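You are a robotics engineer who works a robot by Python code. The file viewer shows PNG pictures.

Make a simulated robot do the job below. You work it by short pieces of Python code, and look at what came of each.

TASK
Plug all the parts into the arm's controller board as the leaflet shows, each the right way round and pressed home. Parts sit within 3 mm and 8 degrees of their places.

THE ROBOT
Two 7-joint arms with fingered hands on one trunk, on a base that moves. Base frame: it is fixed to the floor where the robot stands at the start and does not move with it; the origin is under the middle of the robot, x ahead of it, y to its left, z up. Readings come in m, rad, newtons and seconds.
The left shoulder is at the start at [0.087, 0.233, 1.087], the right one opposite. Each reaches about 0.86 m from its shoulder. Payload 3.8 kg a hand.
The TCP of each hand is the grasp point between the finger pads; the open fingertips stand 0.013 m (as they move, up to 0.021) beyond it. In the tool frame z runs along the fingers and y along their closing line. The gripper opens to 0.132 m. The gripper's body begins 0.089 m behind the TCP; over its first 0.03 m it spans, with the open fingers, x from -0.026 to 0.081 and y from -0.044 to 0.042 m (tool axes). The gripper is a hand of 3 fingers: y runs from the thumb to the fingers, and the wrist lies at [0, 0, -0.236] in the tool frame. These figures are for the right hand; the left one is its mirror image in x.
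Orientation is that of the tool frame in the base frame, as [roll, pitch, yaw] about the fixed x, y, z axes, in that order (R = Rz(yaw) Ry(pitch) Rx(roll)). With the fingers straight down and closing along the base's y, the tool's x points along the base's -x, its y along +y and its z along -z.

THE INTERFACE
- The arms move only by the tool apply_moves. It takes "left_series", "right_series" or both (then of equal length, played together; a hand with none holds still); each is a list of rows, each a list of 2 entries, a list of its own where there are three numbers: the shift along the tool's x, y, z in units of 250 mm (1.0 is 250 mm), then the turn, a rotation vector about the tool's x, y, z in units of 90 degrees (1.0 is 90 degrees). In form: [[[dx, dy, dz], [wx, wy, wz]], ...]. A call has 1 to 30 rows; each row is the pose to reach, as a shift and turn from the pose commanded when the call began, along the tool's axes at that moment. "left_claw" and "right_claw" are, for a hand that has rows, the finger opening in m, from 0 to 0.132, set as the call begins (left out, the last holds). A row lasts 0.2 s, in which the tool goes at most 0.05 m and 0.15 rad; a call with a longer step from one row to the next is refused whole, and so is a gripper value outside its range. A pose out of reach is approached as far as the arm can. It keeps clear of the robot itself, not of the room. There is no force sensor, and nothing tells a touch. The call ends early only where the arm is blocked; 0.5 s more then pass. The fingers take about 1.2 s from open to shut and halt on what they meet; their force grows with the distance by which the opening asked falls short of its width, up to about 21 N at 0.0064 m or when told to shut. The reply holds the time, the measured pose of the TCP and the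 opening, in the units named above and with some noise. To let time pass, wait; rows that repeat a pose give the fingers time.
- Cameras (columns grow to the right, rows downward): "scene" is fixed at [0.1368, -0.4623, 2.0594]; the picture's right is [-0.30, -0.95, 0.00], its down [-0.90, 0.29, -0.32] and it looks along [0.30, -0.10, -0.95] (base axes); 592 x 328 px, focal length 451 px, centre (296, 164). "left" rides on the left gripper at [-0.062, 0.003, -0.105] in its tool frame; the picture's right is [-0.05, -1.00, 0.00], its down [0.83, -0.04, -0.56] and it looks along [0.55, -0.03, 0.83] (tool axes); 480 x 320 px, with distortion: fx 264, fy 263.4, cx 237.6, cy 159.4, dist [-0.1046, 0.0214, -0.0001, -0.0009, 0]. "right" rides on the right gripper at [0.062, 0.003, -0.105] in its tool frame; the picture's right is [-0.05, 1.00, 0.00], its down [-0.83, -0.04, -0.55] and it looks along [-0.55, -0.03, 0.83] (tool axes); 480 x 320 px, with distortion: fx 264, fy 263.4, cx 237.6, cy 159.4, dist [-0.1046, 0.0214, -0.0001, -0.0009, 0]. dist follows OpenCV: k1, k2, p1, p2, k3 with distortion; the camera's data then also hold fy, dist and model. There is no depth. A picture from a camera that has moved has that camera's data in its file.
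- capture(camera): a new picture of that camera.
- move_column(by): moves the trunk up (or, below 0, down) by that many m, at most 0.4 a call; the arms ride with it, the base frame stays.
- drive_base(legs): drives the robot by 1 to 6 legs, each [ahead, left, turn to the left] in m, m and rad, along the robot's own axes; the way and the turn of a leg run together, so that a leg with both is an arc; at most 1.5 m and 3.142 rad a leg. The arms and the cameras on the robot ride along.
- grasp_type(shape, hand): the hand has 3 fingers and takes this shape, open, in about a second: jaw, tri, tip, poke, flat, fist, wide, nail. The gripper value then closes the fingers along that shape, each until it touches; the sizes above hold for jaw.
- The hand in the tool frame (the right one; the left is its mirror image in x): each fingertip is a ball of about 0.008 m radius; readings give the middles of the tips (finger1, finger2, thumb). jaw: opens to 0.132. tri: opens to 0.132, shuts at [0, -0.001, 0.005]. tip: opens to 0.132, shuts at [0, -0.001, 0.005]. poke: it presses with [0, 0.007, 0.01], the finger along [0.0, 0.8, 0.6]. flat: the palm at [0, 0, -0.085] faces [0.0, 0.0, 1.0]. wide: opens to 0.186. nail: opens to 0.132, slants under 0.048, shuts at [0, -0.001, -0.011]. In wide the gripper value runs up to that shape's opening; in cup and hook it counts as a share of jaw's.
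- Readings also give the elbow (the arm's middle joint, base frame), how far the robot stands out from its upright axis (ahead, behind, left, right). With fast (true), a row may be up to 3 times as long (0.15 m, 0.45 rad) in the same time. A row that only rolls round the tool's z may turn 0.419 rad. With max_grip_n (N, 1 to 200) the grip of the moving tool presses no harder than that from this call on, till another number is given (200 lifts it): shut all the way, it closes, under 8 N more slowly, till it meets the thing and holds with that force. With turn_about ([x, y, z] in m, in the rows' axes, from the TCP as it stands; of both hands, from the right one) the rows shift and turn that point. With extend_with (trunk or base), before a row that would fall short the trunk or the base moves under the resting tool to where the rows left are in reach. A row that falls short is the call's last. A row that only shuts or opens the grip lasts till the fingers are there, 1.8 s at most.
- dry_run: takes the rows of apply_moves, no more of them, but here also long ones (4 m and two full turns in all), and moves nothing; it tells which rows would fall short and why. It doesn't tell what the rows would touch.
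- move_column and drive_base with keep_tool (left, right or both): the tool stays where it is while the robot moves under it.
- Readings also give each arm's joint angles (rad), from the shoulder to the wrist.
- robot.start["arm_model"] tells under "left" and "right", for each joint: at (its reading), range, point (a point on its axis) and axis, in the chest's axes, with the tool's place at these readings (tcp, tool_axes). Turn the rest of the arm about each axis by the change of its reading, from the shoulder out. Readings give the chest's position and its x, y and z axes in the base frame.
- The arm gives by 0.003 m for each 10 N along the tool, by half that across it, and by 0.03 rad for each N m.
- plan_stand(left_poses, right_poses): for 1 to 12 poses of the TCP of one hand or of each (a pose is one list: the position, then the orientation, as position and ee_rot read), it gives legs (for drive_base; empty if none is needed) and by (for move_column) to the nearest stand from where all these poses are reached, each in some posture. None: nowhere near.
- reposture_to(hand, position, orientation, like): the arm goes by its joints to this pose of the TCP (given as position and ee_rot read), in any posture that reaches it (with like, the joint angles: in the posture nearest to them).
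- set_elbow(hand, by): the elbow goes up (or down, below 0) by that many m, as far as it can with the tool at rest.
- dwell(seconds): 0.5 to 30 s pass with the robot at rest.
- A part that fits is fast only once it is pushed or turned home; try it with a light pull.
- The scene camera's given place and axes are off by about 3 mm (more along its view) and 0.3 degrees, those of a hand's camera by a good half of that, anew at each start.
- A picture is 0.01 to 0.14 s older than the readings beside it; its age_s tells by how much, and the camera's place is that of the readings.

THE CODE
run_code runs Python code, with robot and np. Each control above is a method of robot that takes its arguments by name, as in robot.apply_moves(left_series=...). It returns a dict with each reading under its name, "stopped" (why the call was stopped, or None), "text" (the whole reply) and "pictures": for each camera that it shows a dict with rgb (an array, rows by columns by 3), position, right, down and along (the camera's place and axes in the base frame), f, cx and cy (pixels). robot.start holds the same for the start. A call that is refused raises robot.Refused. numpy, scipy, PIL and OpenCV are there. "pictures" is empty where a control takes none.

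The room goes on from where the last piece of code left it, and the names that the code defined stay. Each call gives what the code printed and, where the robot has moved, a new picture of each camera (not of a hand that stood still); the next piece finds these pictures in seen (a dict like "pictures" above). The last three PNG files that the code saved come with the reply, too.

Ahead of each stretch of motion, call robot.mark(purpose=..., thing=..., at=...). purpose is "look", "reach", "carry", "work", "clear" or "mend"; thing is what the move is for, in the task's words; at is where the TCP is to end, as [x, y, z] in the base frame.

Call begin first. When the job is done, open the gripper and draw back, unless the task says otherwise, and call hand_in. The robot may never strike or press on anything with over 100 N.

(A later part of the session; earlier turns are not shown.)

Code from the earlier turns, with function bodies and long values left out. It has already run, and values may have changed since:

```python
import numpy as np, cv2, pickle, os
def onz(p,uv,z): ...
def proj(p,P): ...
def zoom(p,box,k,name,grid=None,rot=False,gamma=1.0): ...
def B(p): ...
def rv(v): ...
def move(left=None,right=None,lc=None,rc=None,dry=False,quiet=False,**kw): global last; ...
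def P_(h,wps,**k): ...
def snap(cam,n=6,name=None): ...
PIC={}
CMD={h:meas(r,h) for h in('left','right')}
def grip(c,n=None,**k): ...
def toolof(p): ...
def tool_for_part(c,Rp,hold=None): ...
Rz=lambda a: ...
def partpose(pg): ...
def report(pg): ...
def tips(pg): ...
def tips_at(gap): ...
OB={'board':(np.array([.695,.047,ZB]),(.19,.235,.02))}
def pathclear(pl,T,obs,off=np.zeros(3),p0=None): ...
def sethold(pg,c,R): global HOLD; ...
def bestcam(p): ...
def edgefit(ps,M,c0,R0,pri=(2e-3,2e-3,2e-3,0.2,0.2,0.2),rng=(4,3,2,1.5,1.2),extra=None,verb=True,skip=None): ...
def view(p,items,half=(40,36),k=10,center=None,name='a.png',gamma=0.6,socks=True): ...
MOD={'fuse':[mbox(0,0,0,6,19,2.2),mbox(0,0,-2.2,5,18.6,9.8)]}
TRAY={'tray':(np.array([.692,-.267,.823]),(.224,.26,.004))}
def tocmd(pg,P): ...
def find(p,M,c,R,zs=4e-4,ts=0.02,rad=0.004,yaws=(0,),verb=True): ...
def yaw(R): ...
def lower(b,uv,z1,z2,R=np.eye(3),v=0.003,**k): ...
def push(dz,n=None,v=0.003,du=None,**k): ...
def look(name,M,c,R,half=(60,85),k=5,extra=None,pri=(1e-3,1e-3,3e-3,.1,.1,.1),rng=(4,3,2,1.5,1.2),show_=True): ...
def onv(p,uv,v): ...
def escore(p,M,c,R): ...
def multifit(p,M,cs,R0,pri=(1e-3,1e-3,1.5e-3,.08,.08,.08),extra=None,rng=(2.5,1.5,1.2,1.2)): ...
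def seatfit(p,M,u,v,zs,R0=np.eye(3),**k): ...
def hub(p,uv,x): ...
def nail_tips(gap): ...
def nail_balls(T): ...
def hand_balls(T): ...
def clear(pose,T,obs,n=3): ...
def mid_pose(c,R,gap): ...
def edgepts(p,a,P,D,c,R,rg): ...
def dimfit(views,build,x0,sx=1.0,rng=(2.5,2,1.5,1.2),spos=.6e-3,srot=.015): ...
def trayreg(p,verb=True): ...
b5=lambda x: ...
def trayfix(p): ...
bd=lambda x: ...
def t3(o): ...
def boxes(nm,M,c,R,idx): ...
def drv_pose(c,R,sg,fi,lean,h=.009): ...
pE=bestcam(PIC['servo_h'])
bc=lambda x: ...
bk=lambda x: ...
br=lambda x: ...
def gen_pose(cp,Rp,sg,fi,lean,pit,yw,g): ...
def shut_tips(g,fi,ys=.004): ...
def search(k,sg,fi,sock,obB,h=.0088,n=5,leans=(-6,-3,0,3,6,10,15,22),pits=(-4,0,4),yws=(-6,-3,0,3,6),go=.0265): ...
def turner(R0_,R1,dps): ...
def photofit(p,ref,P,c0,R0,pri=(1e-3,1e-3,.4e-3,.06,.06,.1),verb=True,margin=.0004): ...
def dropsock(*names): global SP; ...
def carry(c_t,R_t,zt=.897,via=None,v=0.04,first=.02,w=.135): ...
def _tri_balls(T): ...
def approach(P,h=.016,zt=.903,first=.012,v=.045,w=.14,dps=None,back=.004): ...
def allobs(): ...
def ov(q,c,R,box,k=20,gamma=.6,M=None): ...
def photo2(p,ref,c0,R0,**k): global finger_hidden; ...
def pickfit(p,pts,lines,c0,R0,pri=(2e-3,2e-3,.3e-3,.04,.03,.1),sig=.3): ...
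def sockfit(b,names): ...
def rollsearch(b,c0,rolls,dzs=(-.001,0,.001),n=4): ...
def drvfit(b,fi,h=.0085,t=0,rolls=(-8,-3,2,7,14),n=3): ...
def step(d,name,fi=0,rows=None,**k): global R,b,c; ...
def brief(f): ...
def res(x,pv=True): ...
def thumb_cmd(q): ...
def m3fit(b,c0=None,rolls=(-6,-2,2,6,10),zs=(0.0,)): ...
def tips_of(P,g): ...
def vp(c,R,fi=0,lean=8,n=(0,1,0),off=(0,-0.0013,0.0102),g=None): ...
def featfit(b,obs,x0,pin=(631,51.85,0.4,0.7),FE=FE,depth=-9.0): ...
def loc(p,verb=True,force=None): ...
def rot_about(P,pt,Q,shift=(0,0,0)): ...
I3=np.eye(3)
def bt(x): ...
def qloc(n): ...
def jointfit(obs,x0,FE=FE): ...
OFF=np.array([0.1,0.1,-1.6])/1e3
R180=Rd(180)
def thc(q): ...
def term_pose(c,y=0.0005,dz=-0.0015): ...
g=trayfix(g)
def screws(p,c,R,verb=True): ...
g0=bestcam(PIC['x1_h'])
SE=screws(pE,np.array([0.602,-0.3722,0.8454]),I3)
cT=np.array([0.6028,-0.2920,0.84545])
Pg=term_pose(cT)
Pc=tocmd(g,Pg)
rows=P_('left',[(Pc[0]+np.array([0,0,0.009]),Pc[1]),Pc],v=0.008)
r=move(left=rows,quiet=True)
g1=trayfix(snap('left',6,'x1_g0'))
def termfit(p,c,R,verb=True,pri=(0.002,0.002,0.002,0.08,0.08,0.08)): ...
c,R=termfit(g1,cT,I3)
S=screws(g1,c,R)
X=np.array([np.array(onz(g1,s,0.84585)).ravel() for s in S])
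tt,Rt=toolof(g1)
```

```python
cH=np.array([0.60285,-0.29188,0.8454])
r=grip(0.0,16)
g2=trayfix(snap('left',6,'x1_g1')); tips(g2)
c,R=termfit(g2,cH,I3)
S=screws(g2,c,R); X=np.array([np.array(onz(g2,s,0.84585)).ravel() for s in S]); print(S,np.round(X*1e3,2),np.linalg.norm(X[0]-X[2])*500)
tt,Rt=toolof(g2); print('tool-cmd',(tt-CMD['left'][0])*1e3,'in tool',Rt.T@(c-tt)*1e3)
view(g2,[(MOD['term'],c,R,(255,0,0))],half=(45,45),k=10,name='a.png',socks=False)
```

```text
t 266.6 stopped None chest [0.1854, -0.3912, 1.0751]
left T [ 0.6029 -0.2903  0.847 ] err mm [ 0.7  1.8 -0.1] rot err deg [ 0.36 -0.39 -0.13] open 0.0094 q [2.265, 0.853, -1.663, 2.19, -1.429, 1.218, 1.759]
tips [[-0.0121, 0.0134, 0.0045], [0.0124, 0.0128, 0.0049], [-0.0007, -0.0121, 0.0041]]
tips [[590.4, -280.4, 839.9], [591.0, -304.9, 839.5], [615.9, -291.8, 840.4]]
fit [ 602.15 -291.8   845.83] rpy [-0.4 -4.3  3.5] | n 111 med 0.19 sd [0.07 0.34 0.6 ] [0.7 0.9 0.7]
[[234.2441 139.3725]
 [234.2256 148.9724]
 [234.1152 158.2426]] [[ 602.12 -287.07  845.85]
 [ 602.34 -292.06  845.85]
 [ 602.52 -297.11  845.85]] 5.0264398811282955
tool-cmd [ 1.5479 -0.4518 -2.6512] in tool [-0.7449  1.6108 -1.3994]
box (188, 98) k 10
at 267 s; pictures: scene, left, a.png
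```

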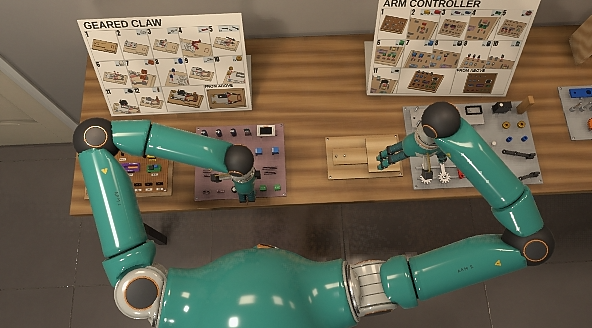

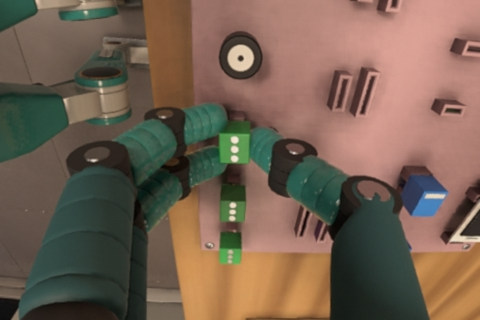

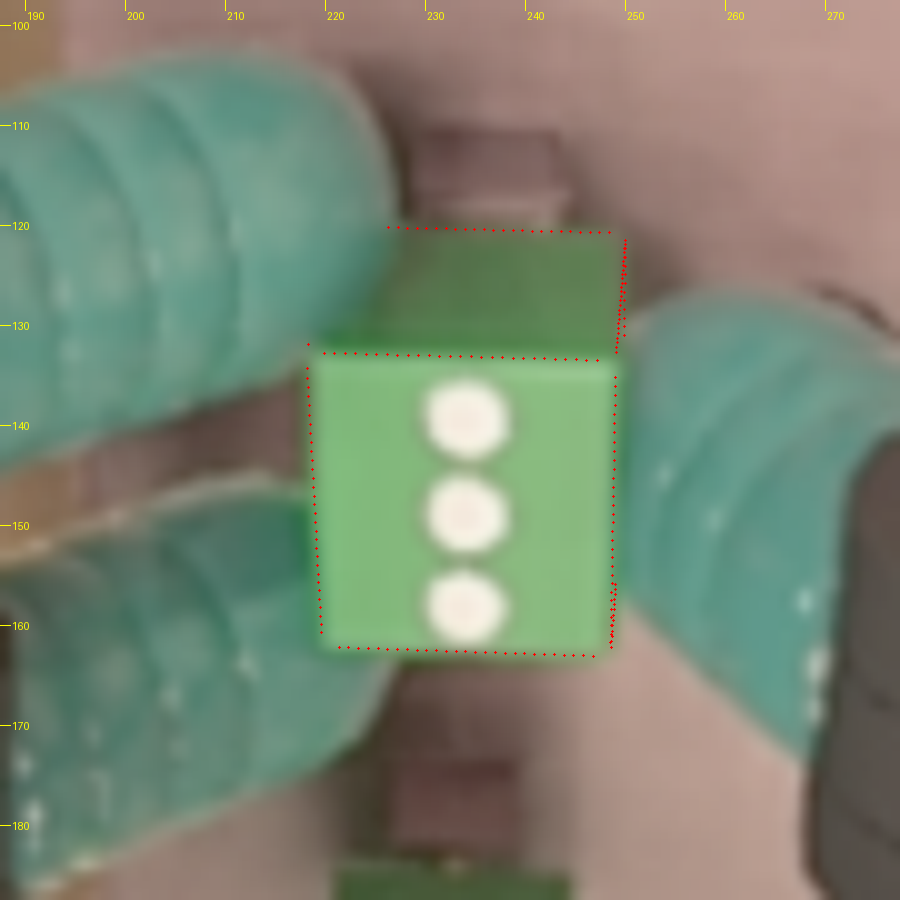

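```python
sethold(g2,np.array([0.60228,-0.2919,0.8456]),rv(np.radians([0,-4,2.5])))
for k in ('X1',): TRAY.pop(k,None)
ct=np.array([0.62695,0.01615,0.8745])
rows=carry(ct,I3,zt=0.884,first=0.014)
print(len(rows),[np.round(p[0]*1e3,1).tolist() for p in rows])
robot.mark(purpose='carry',thing='green screw terminal',at=B(rows[-1][0]-np.array([0,0,0.0105])))
r=move(left=rows,quiet=True); print(r['stopped'],r['left_fingertips'])
b=loc(snap('left',6,'x1_b0')); tips(b); report(b)
c,R=termfit(b,*partpose(b))
S=screws(b,c,R); print(S)
sockfit(b,['X1']);sockfit(b,['X2']);sockfit(b,['X3'])
view(b,[(MOD['term'],c,R,(255,0,0))],half=(45,45),k=10,name='a.png')
```

```text
11 [[602.4, -289.4, 853.9], [604.2, -268.7, 870.7], [607.3, -231.7, 882.4], [610.7, -191.9, 884.0], [614.1, -151.6, 884.0], [617.5, -111.4, 884.0], [620.9, -71.1, 884.0], [624.1, -33.4, 884.0], [626.7, -3.0, 883.3], [628.0, 12.8, 878.3], [628.2, 15.3, 874.8]]
None [[-0.0121, 0.0134, 0.0045], [0.0124, 0.0128, 0.0049], [0.0, -0.0109, 0.0032]]
cell 0 0 cost 0.235 next 0.321 | tool-cmd mm [ 0.75  0.51 -0.97] deg [-0.08 -0.3   0.24]
tips [[615.8, 28.5, 870.2], [615.4, 4.0, 869.8], [639.6, 15.4, 870.0]]
part [627.59  16.56 875.13] [-0.1 -0.3  0.2]
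fit [627.28  16.56 876.09] rpy [ 0.8 -2.   1.2] | n 98 med 0.30 sd [0.09 0.4  0.7 ] [0.8 1.5 0.8]
[[233.6817 140.404 ]
 [233.5734 149.8399]
 [233.529  159.059 ]]
['X1'] [-0.02 -0.36  0.  ]
['X2'] [ 0.03  0.02 -0.  ]
['X3'] [-0.11  0.12 -0.  ]
box (188, 99) k 10
at 269 s; pictures: scene, left, a.png
```

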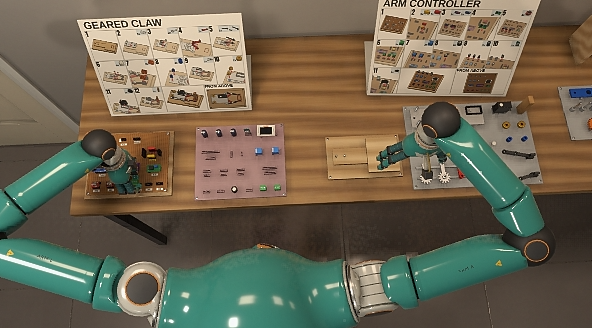

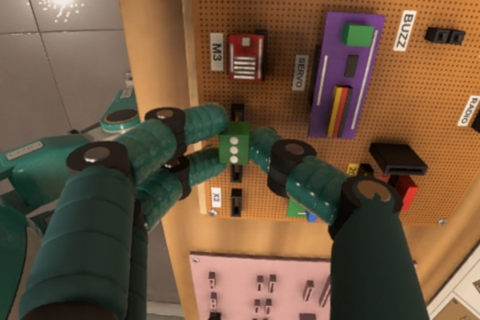

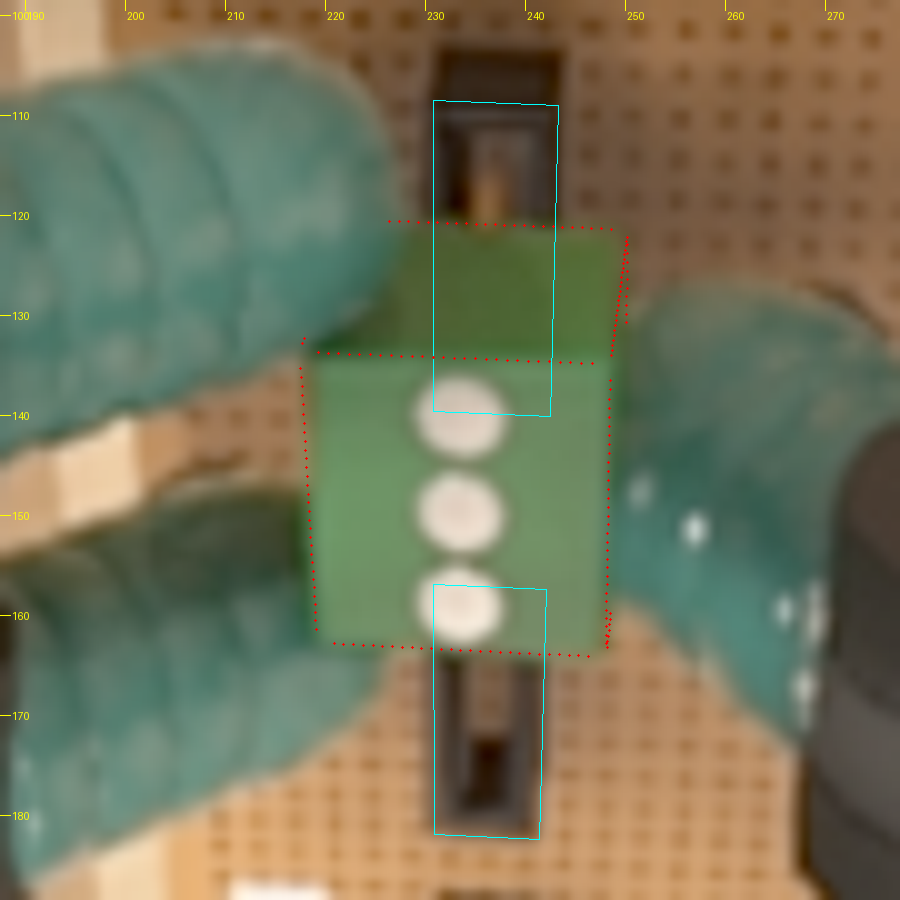

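```python
print(b['position'])
zoom(b,(222,98,252,128),28,'a.png',grid=2,gamma=0.55)
for z in (0.853,0.854,0.855): print(z,np.round(np.array(onz(b,(236.2,115.3),z)).ravel()*1e3,2))
print(np.round(np.array(onz(b,(235.9,120.5),0.858)).ravel()*1e3,2))
print((c+R@np.array([0,0.005,-0.0213]))*1e3)
for zz_ in (0.8755,0.876,0.8765):
    X=np.array([np.array(onz(b,s,zz_)).ravel() for s in S]); print(np.round(X*1e3,2).tolist(),np.linalg.norm(X[0]-X[2])*500)
im=b['rgb'].astype(float).mean(2)
for y in (105,106,113,117,176,177): print(y,np.round(im[y,227:247]).astype(int))
```

```text
[0.6349 0.0789 0.9775]
0.853 [626.97  23.01 853.  ]
0.854 [627.04  23.45 854.  ]
0.855 [627.1  23.9 855. ]
[627.17  22.43 858.  ]
[627.9152  21.8831 854.8777]
[[627.4, 20.93, 875.5], [627.37, 16.0, 875.5], [627.37, 10.96, 875.5]] 4.987204626823283
[[627.44, 21.21, 876.0], [627.41, 16.31, 876.0], [627.41, 11.29, 876.0]] 4.96275900103325
[[627.48, 21.5, 876.5], [627.45, 16.61, 876.5], [627.45, 11.62, 876.5]] 4.938313375243224
105 [36 32 37 38 21  9  9 10  9 10  9  9  9  9  9  8 10 27 44 42]
106 [41 39 42 38 20 10 11 11 11 11 11 11 10 10 10  9 10 29 44 39]
113 [43 36 36 26 19  9  8 11 24 33 32 32 33 32 23 16 15 32 38 35]
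117 [53 45 37 23 19 11  6 11 29 45 42 33 27 25 21 18 17 34 39 38]
176 [113 107 101  74  53  33  25  25  12   7   8  14  25  32  40  67  87  80  84  96]
177 [117 114 109  79  55  36  26  21  11   8   9  16  27  33  48  82 101  96  97 103]
at 269 s; pictures: a.png
```

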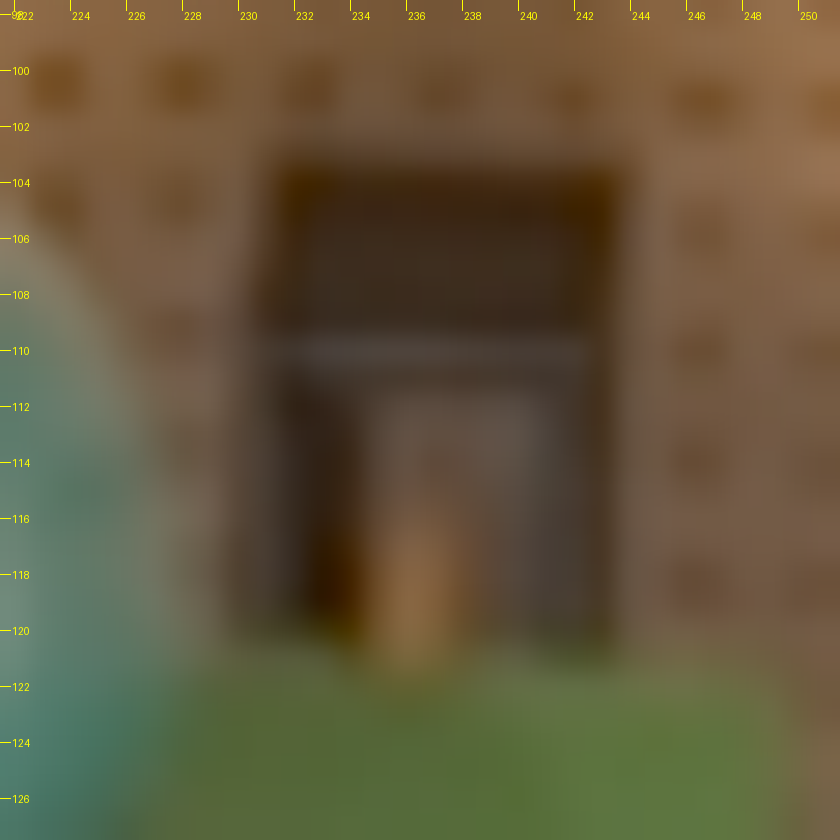

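```python
sethold(b,np.array([0.62738,0.01625,0.8755]),rv(np.radians([0,0.8,0.2])))
p0,R0_=CMD['left']
rows=[(p0+np.array(d)/1e3,R0_) for d in [(0,-0.4,-2.2),(0,-0.45,-4.6)]]
r=move(left=rows,quiet=True)
b=loc(snap('left',6,'x1_b1')); report(b)
c,R=partpose(b); S=screws(b,c,R); print(S.round(2).tolist())
view(b,[(MOD['term'],c,R,(255,0,0))],half=(35,40),k=11,name='a.png')
```

```text
cell 0 0 cost 0.221 next 0.310 | tool-cmd mm [ 0.63  0.06 -0.96] deg [-0.06 -0.33  0.32]
part [627.26  15.35 870.9 ] [0.  0.8 0.3]
[[233.77, 140.58], [233.63, 150.03], [233.62, 159.28]]
box (199, 104) k 11
at 270 s; pictures: scene, left, a.png
```

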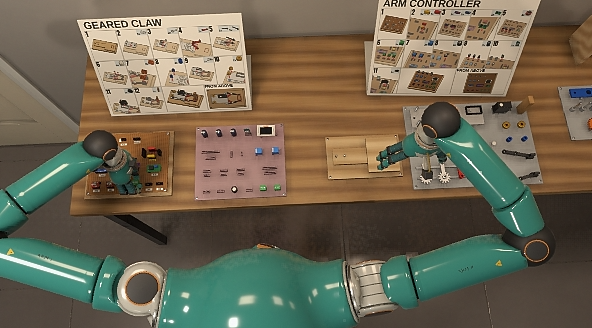

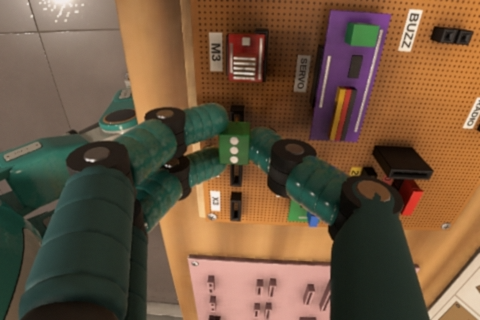

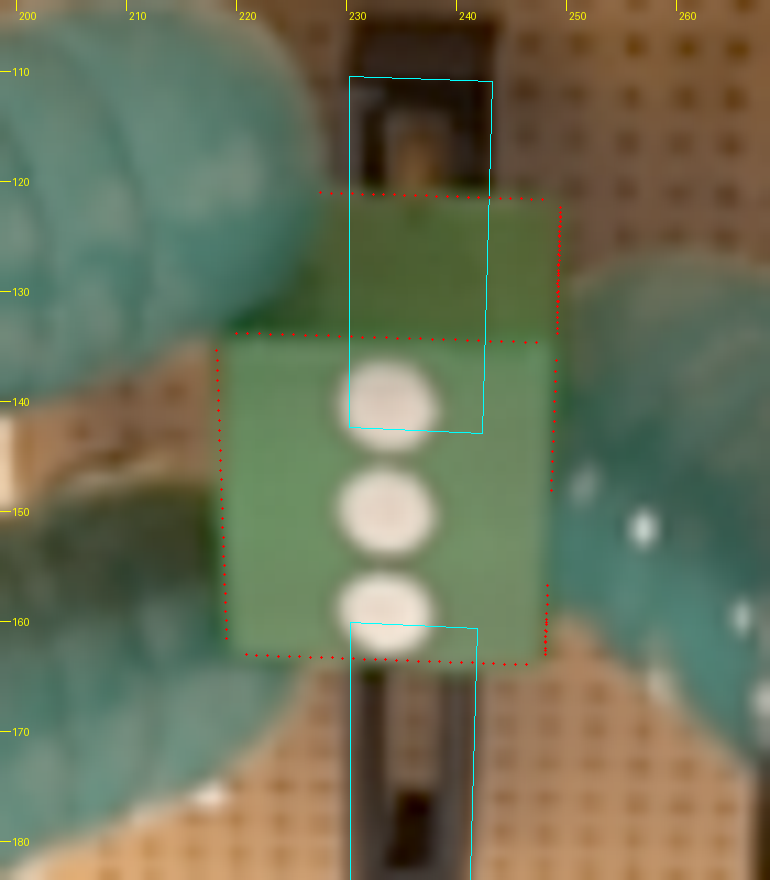

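```python
p0,R0_=CMD['left']
robot.mark(purpose='work',thing='green screw terminal',at=B(p0-np.array([0,0,0.007])))
rows=[(p0+np.array(d)/1e3,R0_) for d in [(-0.1,0.7,-0.5),(-0.1,0.7,-2.5),(0,0.7,-4.7),(0.1,0.7,-7)]]
r=move(left=rows,quiet=True); print(r['left_fingertips'])
def termlook(name,half=(35,40)):
    global b,c,R,S
    b=loc(snap('left',6,name)); report(b)
    c,R=partpose(b); S=screws(b,c,R); print('screws',S.round(2).tolist())
    c,R=termfit(b,c,R)
    view(b,[(MOD['term'],c,R,(255,0,0))],half=half,k=11,name='a.png')
termlook('x1_b2')
```

```text
[[-0.0124, 0.0128, 0.0032], [0.0123, 0.0123, 0.005], [-0.0004, -0.0121, 0.0029]]
cell 0 0 cost 0.224 next 0.310 | tool-cmd mm [ 0.45 -0.41  2.52] deg [-0.02 -0.44  0.31]
part [627.18  15.57 867.38] [0.1 0.7 0.3]
screws [[234.49, 141.84], [234.35, 151.33], [234.34, 160.44]]
fit [627.56  15.98 869.3 ] rpy [ 2.6 -1.6  2. ] | n 106 med 0.22 sd [0.08 0.36 0.63] [0.7 1.1 0.7]
box (199, 106) k 11
at 271 s; pictures: scene, left, a.png
```

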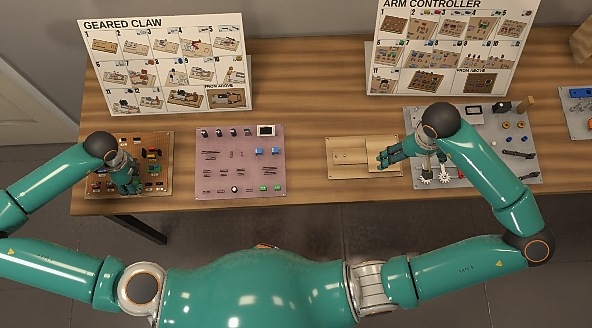

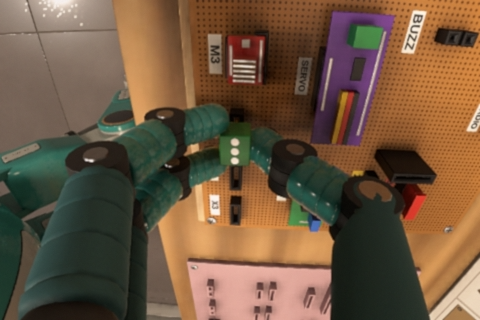

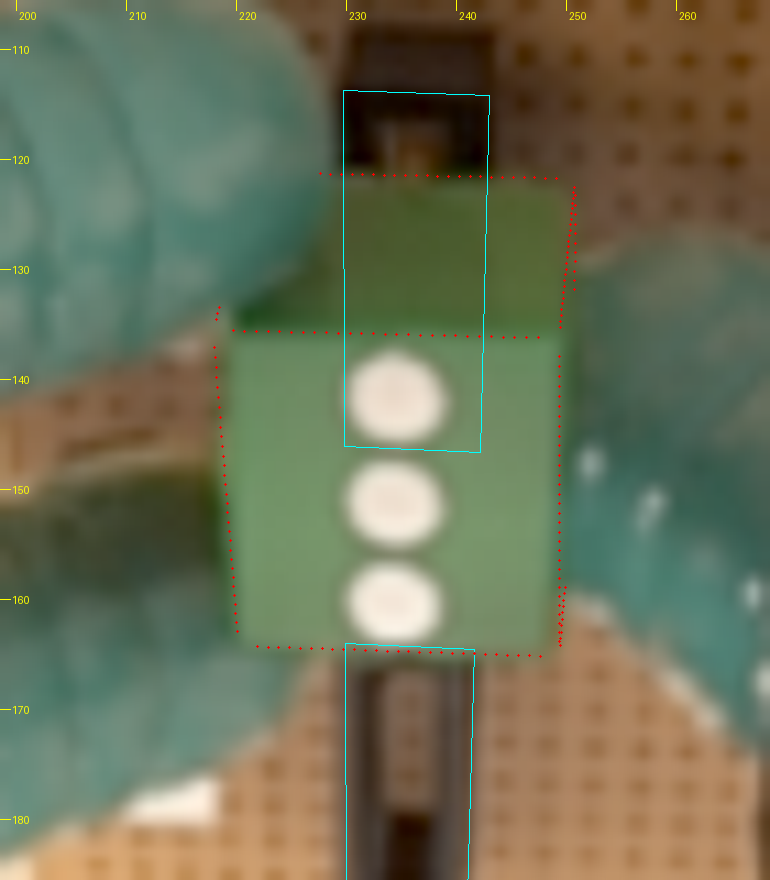

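```python
p0,R0_=CMD['left']
rows=[(p0+np.array(d)/1e3,R0_) for d in [(-0.2,0.4,-3),(-0.2,0.5,-6),(-0.1,0.6,-9.5)]]
r=move(left=rows,lc=0.0,max_grip_n=21,quiet=True); print(r['left_fingertips'])
termlook('x1_b3')
for zz_ in (0.8644,0.8654):
    X=np.array([np.array(onz(b,s,zz_)).ravel() for s in S]); print(np.round(X[1]*1e3,2).tolist(),np.linalg.norm(X[0]-X[2])*500)
```

```text
[[-0.0124, 0.0128, 0.0032], [0.0115, 0.012, 0.0039], [0.0001, -0.0109, 0.0022]]
cell 0 0 cost 0.223 next 0.306 | tool-cmd mm [ 0.66 -0.68  6.23] deg [ 0.08 -0.2   0.27]
part [627.29  15.91 861.6 ] [0.2 0.9 0.2]
screws [[233.47, 142.43], [233.41, 152.02], [233.45, 161.32]]
fit [627.1   15.73 862.96] rpy [ 1.9 -0.5 -0.2] | n 100 med 0.18 sd [0.08 0.36 0.64] [0.7 0.9 0.7]
box (198, 106) k 11
[627.43, 16.23, 864.4] 4.953109553023647
[627.51, 16.85, 865.4] 4.903260803965283
at 272 s; pictures: scene, left, a.png
```

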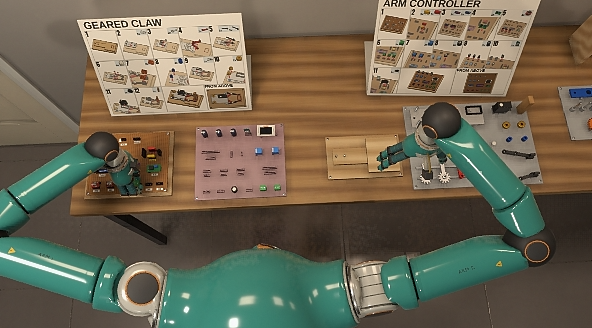

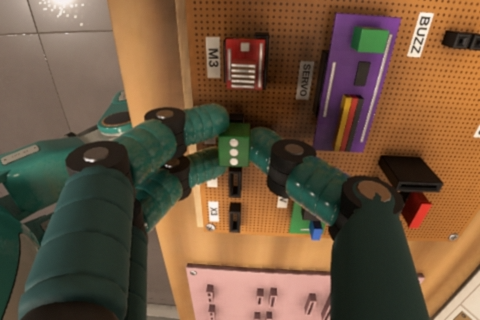

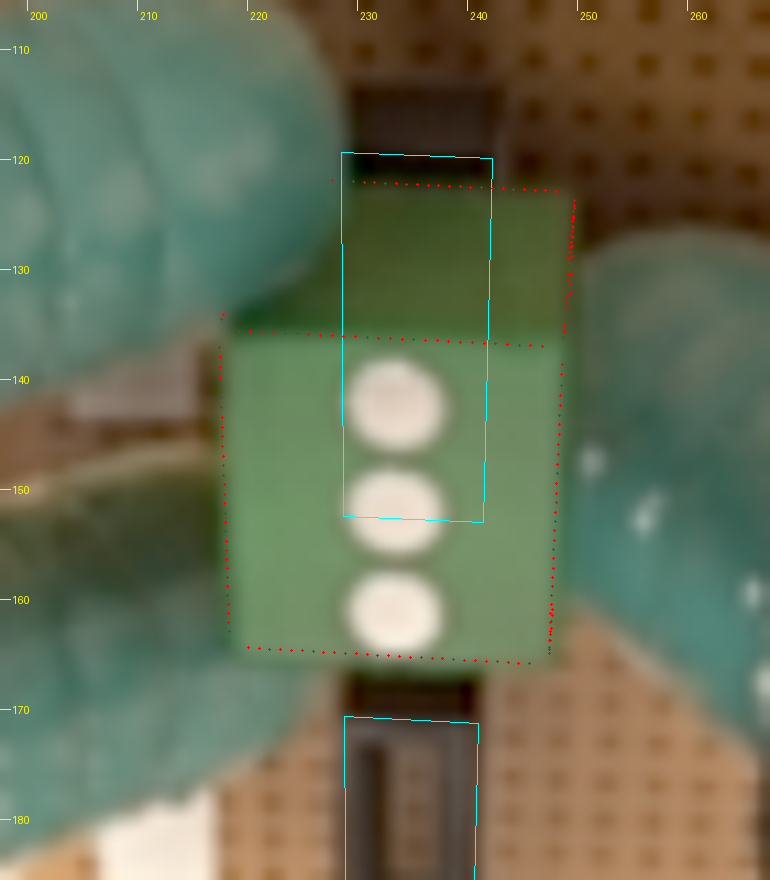

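```python
p0,R0_=CMD['left']
rows=[(p0+np.array(d)/1e3,R0_) for d in [(0,-0.3,4),(0,-0.7,8),(0,-1,10.3)]]
r=move(left=rows,quiet=True); print(r['left_fingertips'])
termlook('x1_b4')
for zz_ in (0.8644,0.8654):
    X=np.array([np.array(onz(b,s,zz_)).ravel() for s in S]); print(np.round(X[1]*1e3,2).tolist(),np.linalg.norm(X[0]-X[2])*500)
sockfit(b,['X2']);sockfit(b,['X3'])
```

```text
[[-0.0124, 0.0128, 0.0032], [0.0115, 0.0126, 0.0047], [0.0001, -0.0109, 0.0022]]
cell 0 0 cost 0.224 next 0.308 | tool-cmd mm [ 0.45  0.41 -2.55] deg [ 0.02 -0.    0.29]
part [627.09  15.99 863.12] [0.1 1.1 0.3]
screws [[233.73, 140.68], [233.66, 150.28], [233.69, 159.49]]
fit [627.1   16.46 864.24] rpy [ 1.  -2.1  1.6] | n 94 med 0.19 sd [0.09 0.36 0.63] [0.7 0.8 0.8]
box (199, 105) k 11
[627.22, 16.29, 864.4] 4.965106489157536
[627.3, 16.91, 865.4] 4.915847257836342
['X2'] [-0.02  0.07  0.01]
['X3'] [-0.12  0.07  0.  ]
at 273 s; pictures: scene, a.png
```

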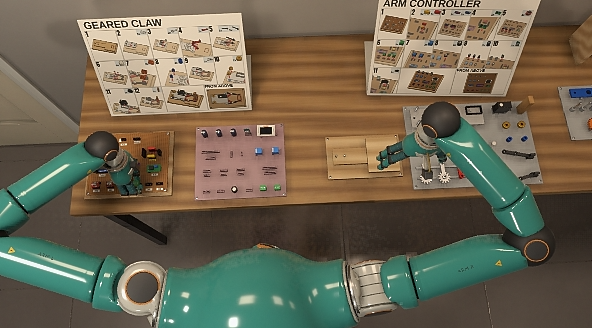

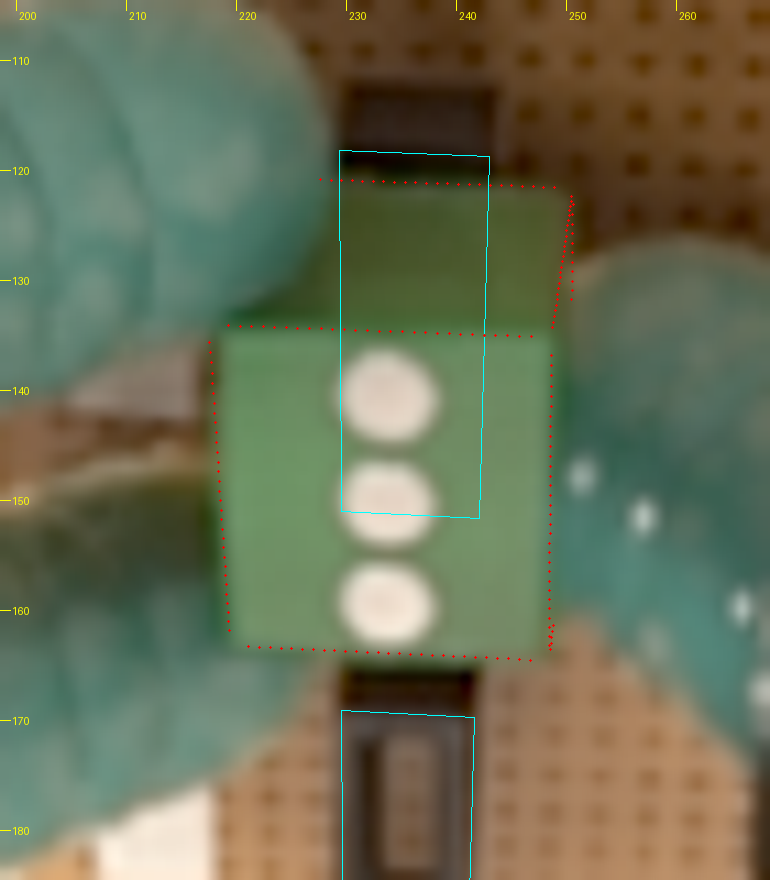

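```python
OB['t1']=(np.array([0.6271,0.0161,0.8636]),np.array([0.0136,0.0156,0.0136]))
def go_to(Pc,neutral,lc,zt=0.884,h=0.014,first=0.016,gap=None,obs=None,mk=None,dps=None,dry=False):
    """open, rise, fly and come down to the commanded pose Pc"""
    p0,R0_=CMD['left']; pn=p0+np.array(neutral)/1e3
    save=CMD['left']; CMD['left']=(pn+np.array([0,0,0.002]),R0_)
    try: rows=approach(Pc,h=h,zt=zt,first=first,dps=dps)
    finally: CMD['left']=save
    rows=[(pn,R0_),(pn+np.array([0,0,0.002]),R0_)]+rows
    return rows
def descend(rows,Pc,steps=(0.5,0.18,0)):
    a=rows[-1][0]-Pc[0]
    return rows+[(Pc[0]+np.array([0,0,a[2]*s]),Pc[1]) for s in steps]
OFFT=np.array([1.23,-0.38,-2.35])/1e3
cT=np.array([0.60285,-0.3319,0.8454])
Pg=term_pose(cT,y=0.0007); Pc=(Pg[0]-OFFT,Pg[1])
rows=descend(go_to(Pc,(0,0,-1.4),0.018),Pc)
print([np.round(p[0]*1e3,1).tolist() for p in rows]); print(pathclear(rows[2:],tips_at(0.035),allobs(),off=OFF,p0=rows[1]))
```

```text
[[628.2, 15.2, 862.6], [628.2, 15.2, 864.6], [627.8, 9.9, 871.9], [625.7, -19.0, 882.2], [622.3, -64.1, 884.0], [618.9, -109.8, 884.0], [615.5, -155.5, 884.0], [612.0, -201.3, 884.0], [608.6, -247.0, 884.0], [605.5, -289.2, 882.5], [603.2, -320.1, 876.7], [602.4, -330.4, 865.5], [602.3, -331.5, 860.3], [602.3, -331.5, 853.3], [602.3, -331.5, 848.8], [602.3, -331.5, 846.3]]
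((0.1, 't1_b', 'f1'), (1.2, 'X2', 'f2'))
at 273 s; pictures: none, as the robot has not moved
```

```python
UP=np.array([0,0,1.])
def fly(P0,P1,up=0.012,zt=0.885,down=0.014,v=0.045,w=0.14,dps=None,via=None):
    """rows from P0: straight up by `up`, an arc at height zt, to `down` above P1"""
    save=CMD['left']; a=(P0[0]+UP*up,P0[1]); CMD['left']=a
    try: rows=approach(P1,h=down,zt=zt,first=max(0.006,min(0.014,zt-a[0][2])),v=v,w=w,dps=dps)
    finally: CMD['left']=save
    return [(P0[0]+UP*up*0.35,P0[1]),a]+rows
def release_to(Pc,neutral,up=0.012,zt=0.885,down=0.014,steps=(0.5,0.18,0),**k):
    p0,R0_=CMD['left']; pn=(p0+np.array(neutral)/1e3,R0_)
    return descend([pn]+fly(pn,Pc,up,zt,down,**k),Pc,steps)
rows=release_to(Pc,(0,0,-1.4))
print([np.round(p[0]*1e3,1).tolist() for p in rows]); print(pathclear(rows[1:],tips_at(0.035),allobs(),off=OFF,p0=rows[0]))
robot.mark(purpose='clear',thing='green screw terminal',at=B(rows[2][0]))
robot.mark(purpose='reach',thing='green screw terminal',at=B(Pg[0]))
r=move(left=rows,lc=0.018,quiet=True); print(r['stopped'])
def traylook(name,cT,half=(45,45)):
    global g,c,R,S
    g=trayfix(snap('left',6,name)); 
    c,R=termfit(g,cT,I3)
    S=screws(g,c,R); X=np.array([np.array(onz(g,s,0.84585)).ravel() for s in S]); print(S.round(2).tolist(),np.round(X*1e3,2).tolist(),np.linalg.norm(X[0]-X[2])*500)
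    tt,Rt=toolof(g); print('tool-cmd',(tt-CMD['left'][0])*1e3,'in tool',Rt.T@(X[1]-[0,0,0.0004]-tt)*1e3)
    view(g,[(MOD['term'],c,R,(255,0,0))],half=half,k=9,name='a.png',socks=False)
traylook('x2_g0',cT)
```

```text
[[628.2, 15.2, 862.6], [628.2, 15.2, 866.8], [628.2, 15.2, 874.6], [627.6, 7.3, 879.7], [625.2, -25.6, 885.0], [621.8, -70.5, 885.0], [618.5, -115.4, 885.0], [615.1, -160.4, 885.0], [611.7, -205.3, 885.0], [608.4, -250.2, 885.0], [605.3, -291.3, 883.1], [603.1, -320.8, 876.6], [602.4, -330.4, 865.3], [602.3, -331.5, 860.3], [602.3, -331.5, 853.3], [602.3, -331.5, 848.8], [602.3, -331.5, 846.3]]
((0.8, 't1_b', 'f1'), (1.2, 'X2', 'f2'))
None
fit [ 602.81 -330.46  846.54] rpy [-0.1  0.4  0.7] | n 123 med 0.16 sd [0.07 0.31 0.52] [0.6 1.2 0.7]
[[234.2, 141.26], [233.66, 150.76], [233.28, 159.82]] [[602.76, -326.17, 845.85], [602.71, -331.11, 845.85], [602.73, -336.05, 845.85]] 4.9387883154353345
tool-cmd [ 2.0334  0.0989 -3.0754] in tool [-0.2944  1.6527 -2.2712]
box (189, 100) k 9
at 277 s; pictures: scene, left, a.png
```

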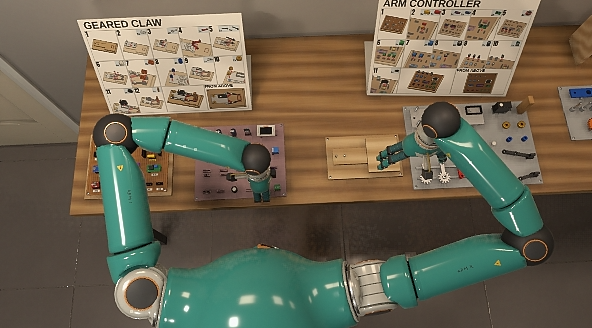

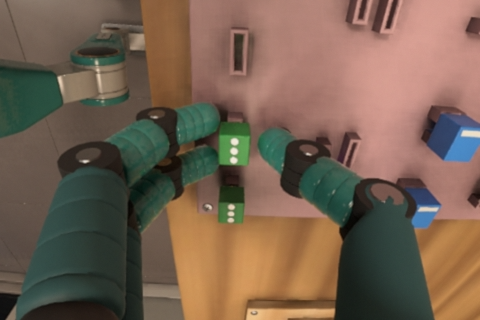

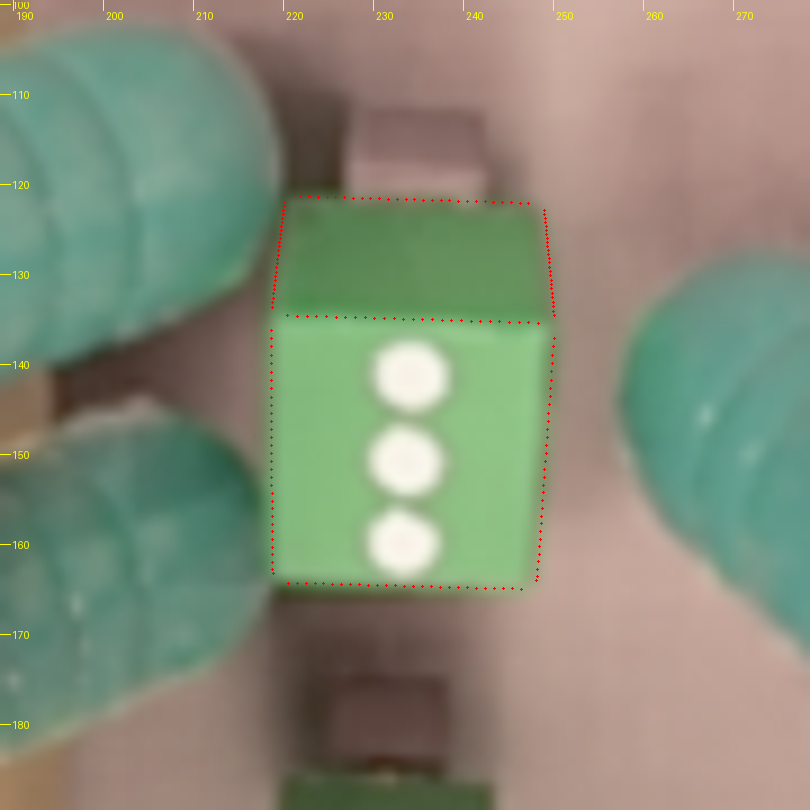

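```python
r=grip(0.0,18)
traylook('x2_g1',np.array([0.6027,-0.3311,0.8455]))
```

```text
t 277.8 stopped None chest [0.1849, -0.3904, 1.0738]
left T [ 0.6038 -0.3308  0.8461] err mm [ 1.5  0.8 -0.2] rot err deg [-0.11 -0.03 -0.15] open 0.011 q [2.283, 0.735, -1.646, 2.096, -1.403, 1.218, 1.785]
tips [[-0.0119, 0.0121, 0.0045], [0.0118, 0.0118, 0.0051], [-0.0007, -0.0137, 0.0023]]
fit [ 603.89 -330.82  845.52] rpy [-1.3  0.   2.3] | n 96 med 0.17 sd [0.07 0.37 0.62] [0.7 1.4 0.8]
[[237.83, 141.66], [237.25, 151.38], [236.84, 160.61]] [[603.91, -325.79, 845.85], [603.89, -330.86, 845.85], [603.94, -335.91, 845.85]] 5.056195358764784
tool-cmd [ 1.5872  0.5577 -3.1416] in tool [-0.0924  0.0218 -2.3418]
box (192, 101) k 9
at 278 s; pictures: scene, left, a.png
```

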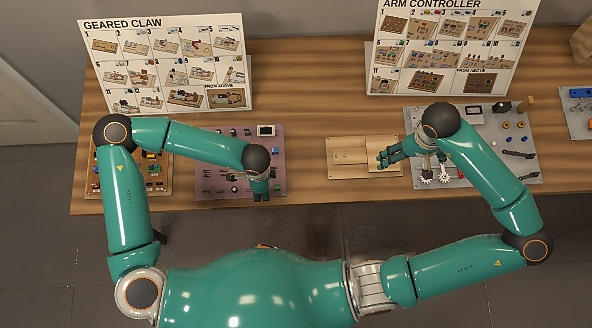

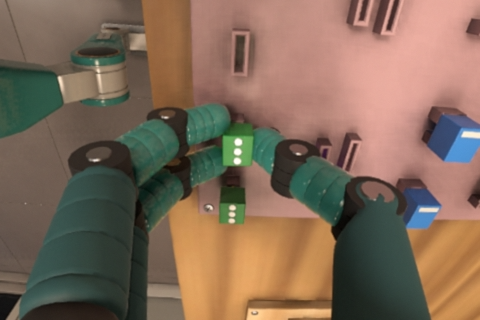

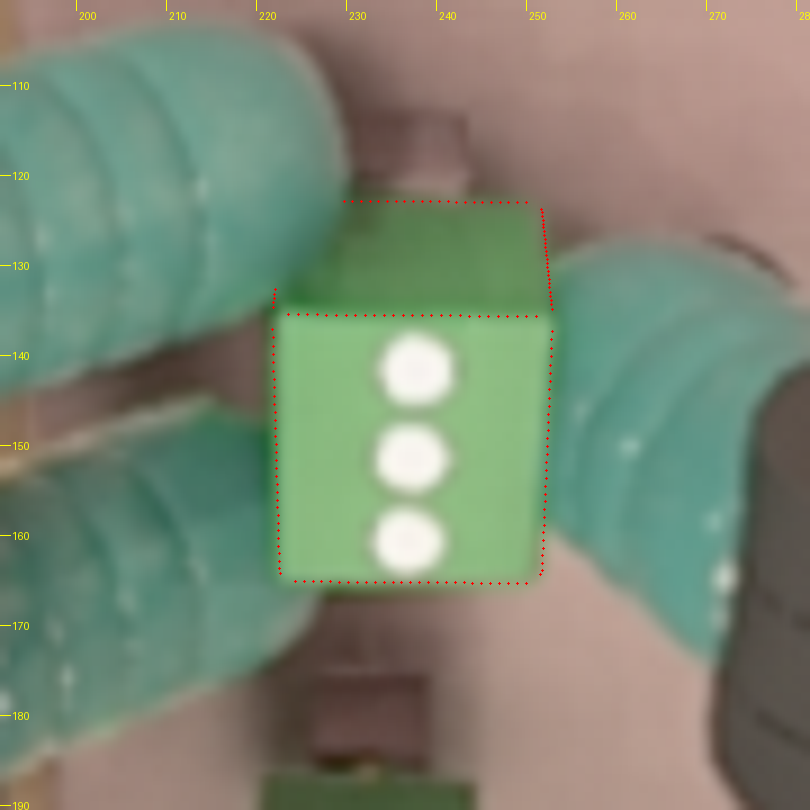

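```python
sethold(g,np.array([0.6039,-0.33085,0.8456]),rv(np.radians([0,0.8,0.8])))
TRAY.pop('X2',None)
def carry2(ct,Rt_,up=0.011,zt=0.886,down=0.007,**k):
    P=tool_for_part(ct,Rt_); Pc=(P[0]-OFF,P[1])
    rows=fly(CMD['left'],Pc,up,zt,down,v=0.042,**k)
    return descend(rows,Pc,(0.4,0))
OFF=np.array([0.6,0.1,-1.0])/1e3
ct=np.array([0.62715,-0.0139,0.8735])
rows=carry2(ct,I3)
print(len(rows),[np.round(p[0]*1e3,1).tolist() for p in rows])
robot.mark(purpose='carry',thing='green screw terminal',at=B(rows[-1][0]-np.array([0,0,0.0105])))
r=move(left=rows,quiet=True); print(r['stopped'],r['left_fingertips'])
def pinlook():
    z0=c[2]-0.0213
    uv=proj(b,(c+R@np.array([0,0.0073,-0.0213]))[None])[0]; print('pin predicted px',uv)
    zoom(b,(int(uv[0])-15,int(uv[1])-14,int(uv[0])+15,int(uv[1])+14),26,'b.png',grid=2,gamma=0.55)
termlook('x2_b0'); 
for zz_ in (c[2]-0.0004,c[2]+0.0004,c[2]+0.0012):
    X=np.array([np.array(onz(b,s,zz_)).ravel() for s in S]); print(np.round(X*1e3,2).tolist(),np.linalg.norm(X[0]-X[2])*500)
pinlook(); sockfit(b,['X2']);sockfit(b,['X3'])
```

```text
15 [[602.3, -331.5, 850.1], [602.3, -331.5, 857.3], [602.8, -325.9, 864.3], [604.8, -299.3, 879.0], [607.9, -259.0, 885.7], [611.1, -217.2, 886.0], [614.3, -175.4, 886.0], [617.5, -133.6, 886.0], [620.7, -91.8, 886.0], [623.6, -53.1, 889.3], [625.8, -24.6, 892.5], [626.5, -15.2, 884.0], [626.6, -14.1, 879.0], [626.6, -14.1, 874.8], [626.6, -14.1, 872.0]]
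None [[-0.0119, 0.0121, 0.0045], [0.0118, 0.0118, 0.0051], [-0.0007, -0.0137, 0.0023]]
cell 0 0 cost 0.175 next 0.239 | tool-cmd mm [ 0.5  -0.01 -1.11] deg [ 0.08  0.04 -0.12]
part [627.05 -14.01 873.39] [ 0.1  0.  -0.1]
screws [[237.96, 141.61], [237.42, 151.3], [236.96, 160.64]]
fit [627.16 -14.   873.32] rpy [-1.5 -0.5  0.3] | n 92 med 0.23 sd [0.08 0.42 0.71] [0.9 1.9 0.8]
box (202, 106) k 11
[[627.22, -9.35, 872.92], [627.14, -14.43, 872.92], [627.08, -19.56, 872.92]] 5.107208072174192
[[627.19, -8.89, 873.72], [627.11, -13.93, 873.72], [627.06, -19.02, 873.72]] 5.067014224952015
[[627.17, -8.43, 874.52], [627.09, -13.43, 874.52], [627.04, -18.48, 874.52]] 5.026820377729835
pin predicted px [237.819  117.3273]
['X2'] [-0.4  -0.28  0.  ]
['X3'] [ 0.08 -0.05 -0.  ]
at 281 s; pictures: scene, left, a.png, b.png
```

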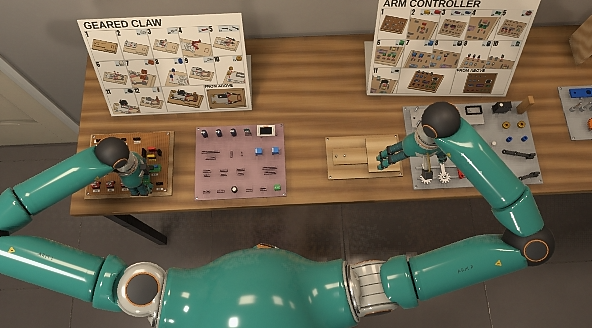

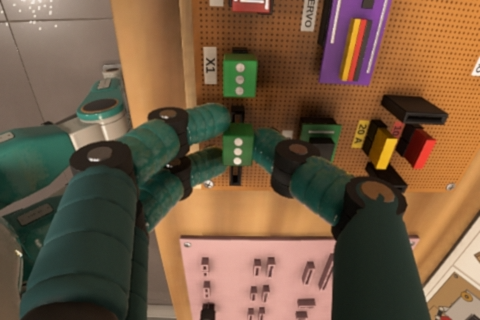

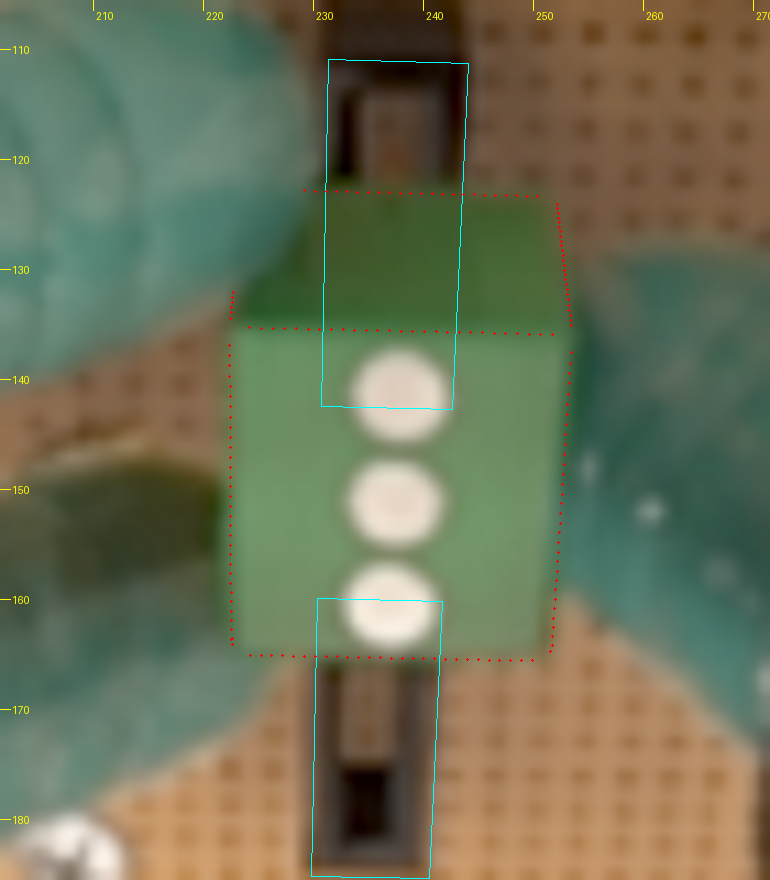

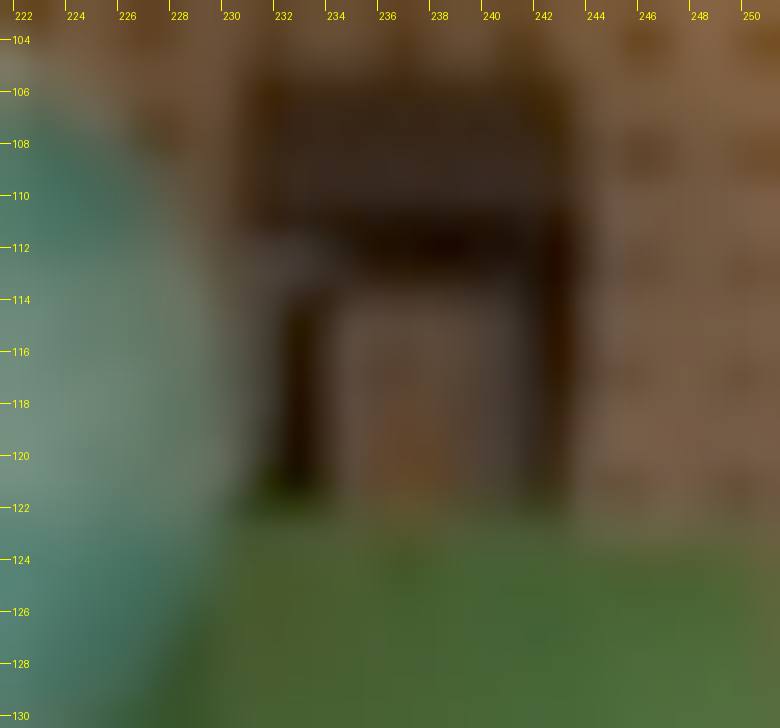

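```python
p0,R0_=CMD['left']
robot.mark(purpose='work',thing='green screw terminal',at=B(p0-np.array([0,0,0.010])))
rows=[(p0+np.array(d)/1e3,R0_) for d in [(-0.2,0,-2),(-0.2,0,-4),(-0.15,0.1,-6.5),(-0.1,0.3,-9)]]
r=move(left=rows,quiet=True); print(r['left_fingertips'])
termlook('x2_b1')
```

```text
[[-0.0119, 0.0121, 0.0045], [0.0118, 0.0118, 0.0051], [-0.0003, -0.0116, 0.0026]]
cell 0 0 cost 0.182 next 0.237 | tool-cmd mm [ 0.73 -0.3   2.09] deg [ 0.07 -0.14 -0.09]
part [627.18 -14.   867.59] [ 0.1 -0.1 -0.1]
screws [[236.99, 142.87], [236.63, 152.63], [236.22, 161.86]]
fit [626.61 -13.9  868.4 ] rpy [-0.3 -0.  -2.3] | n 91 med 0.23 sd [0.08 0.41 0.73] [0.7 1.1 0.8]
box (200, 107) k 11
at 282 s; pictures: scene, left, a.png
```

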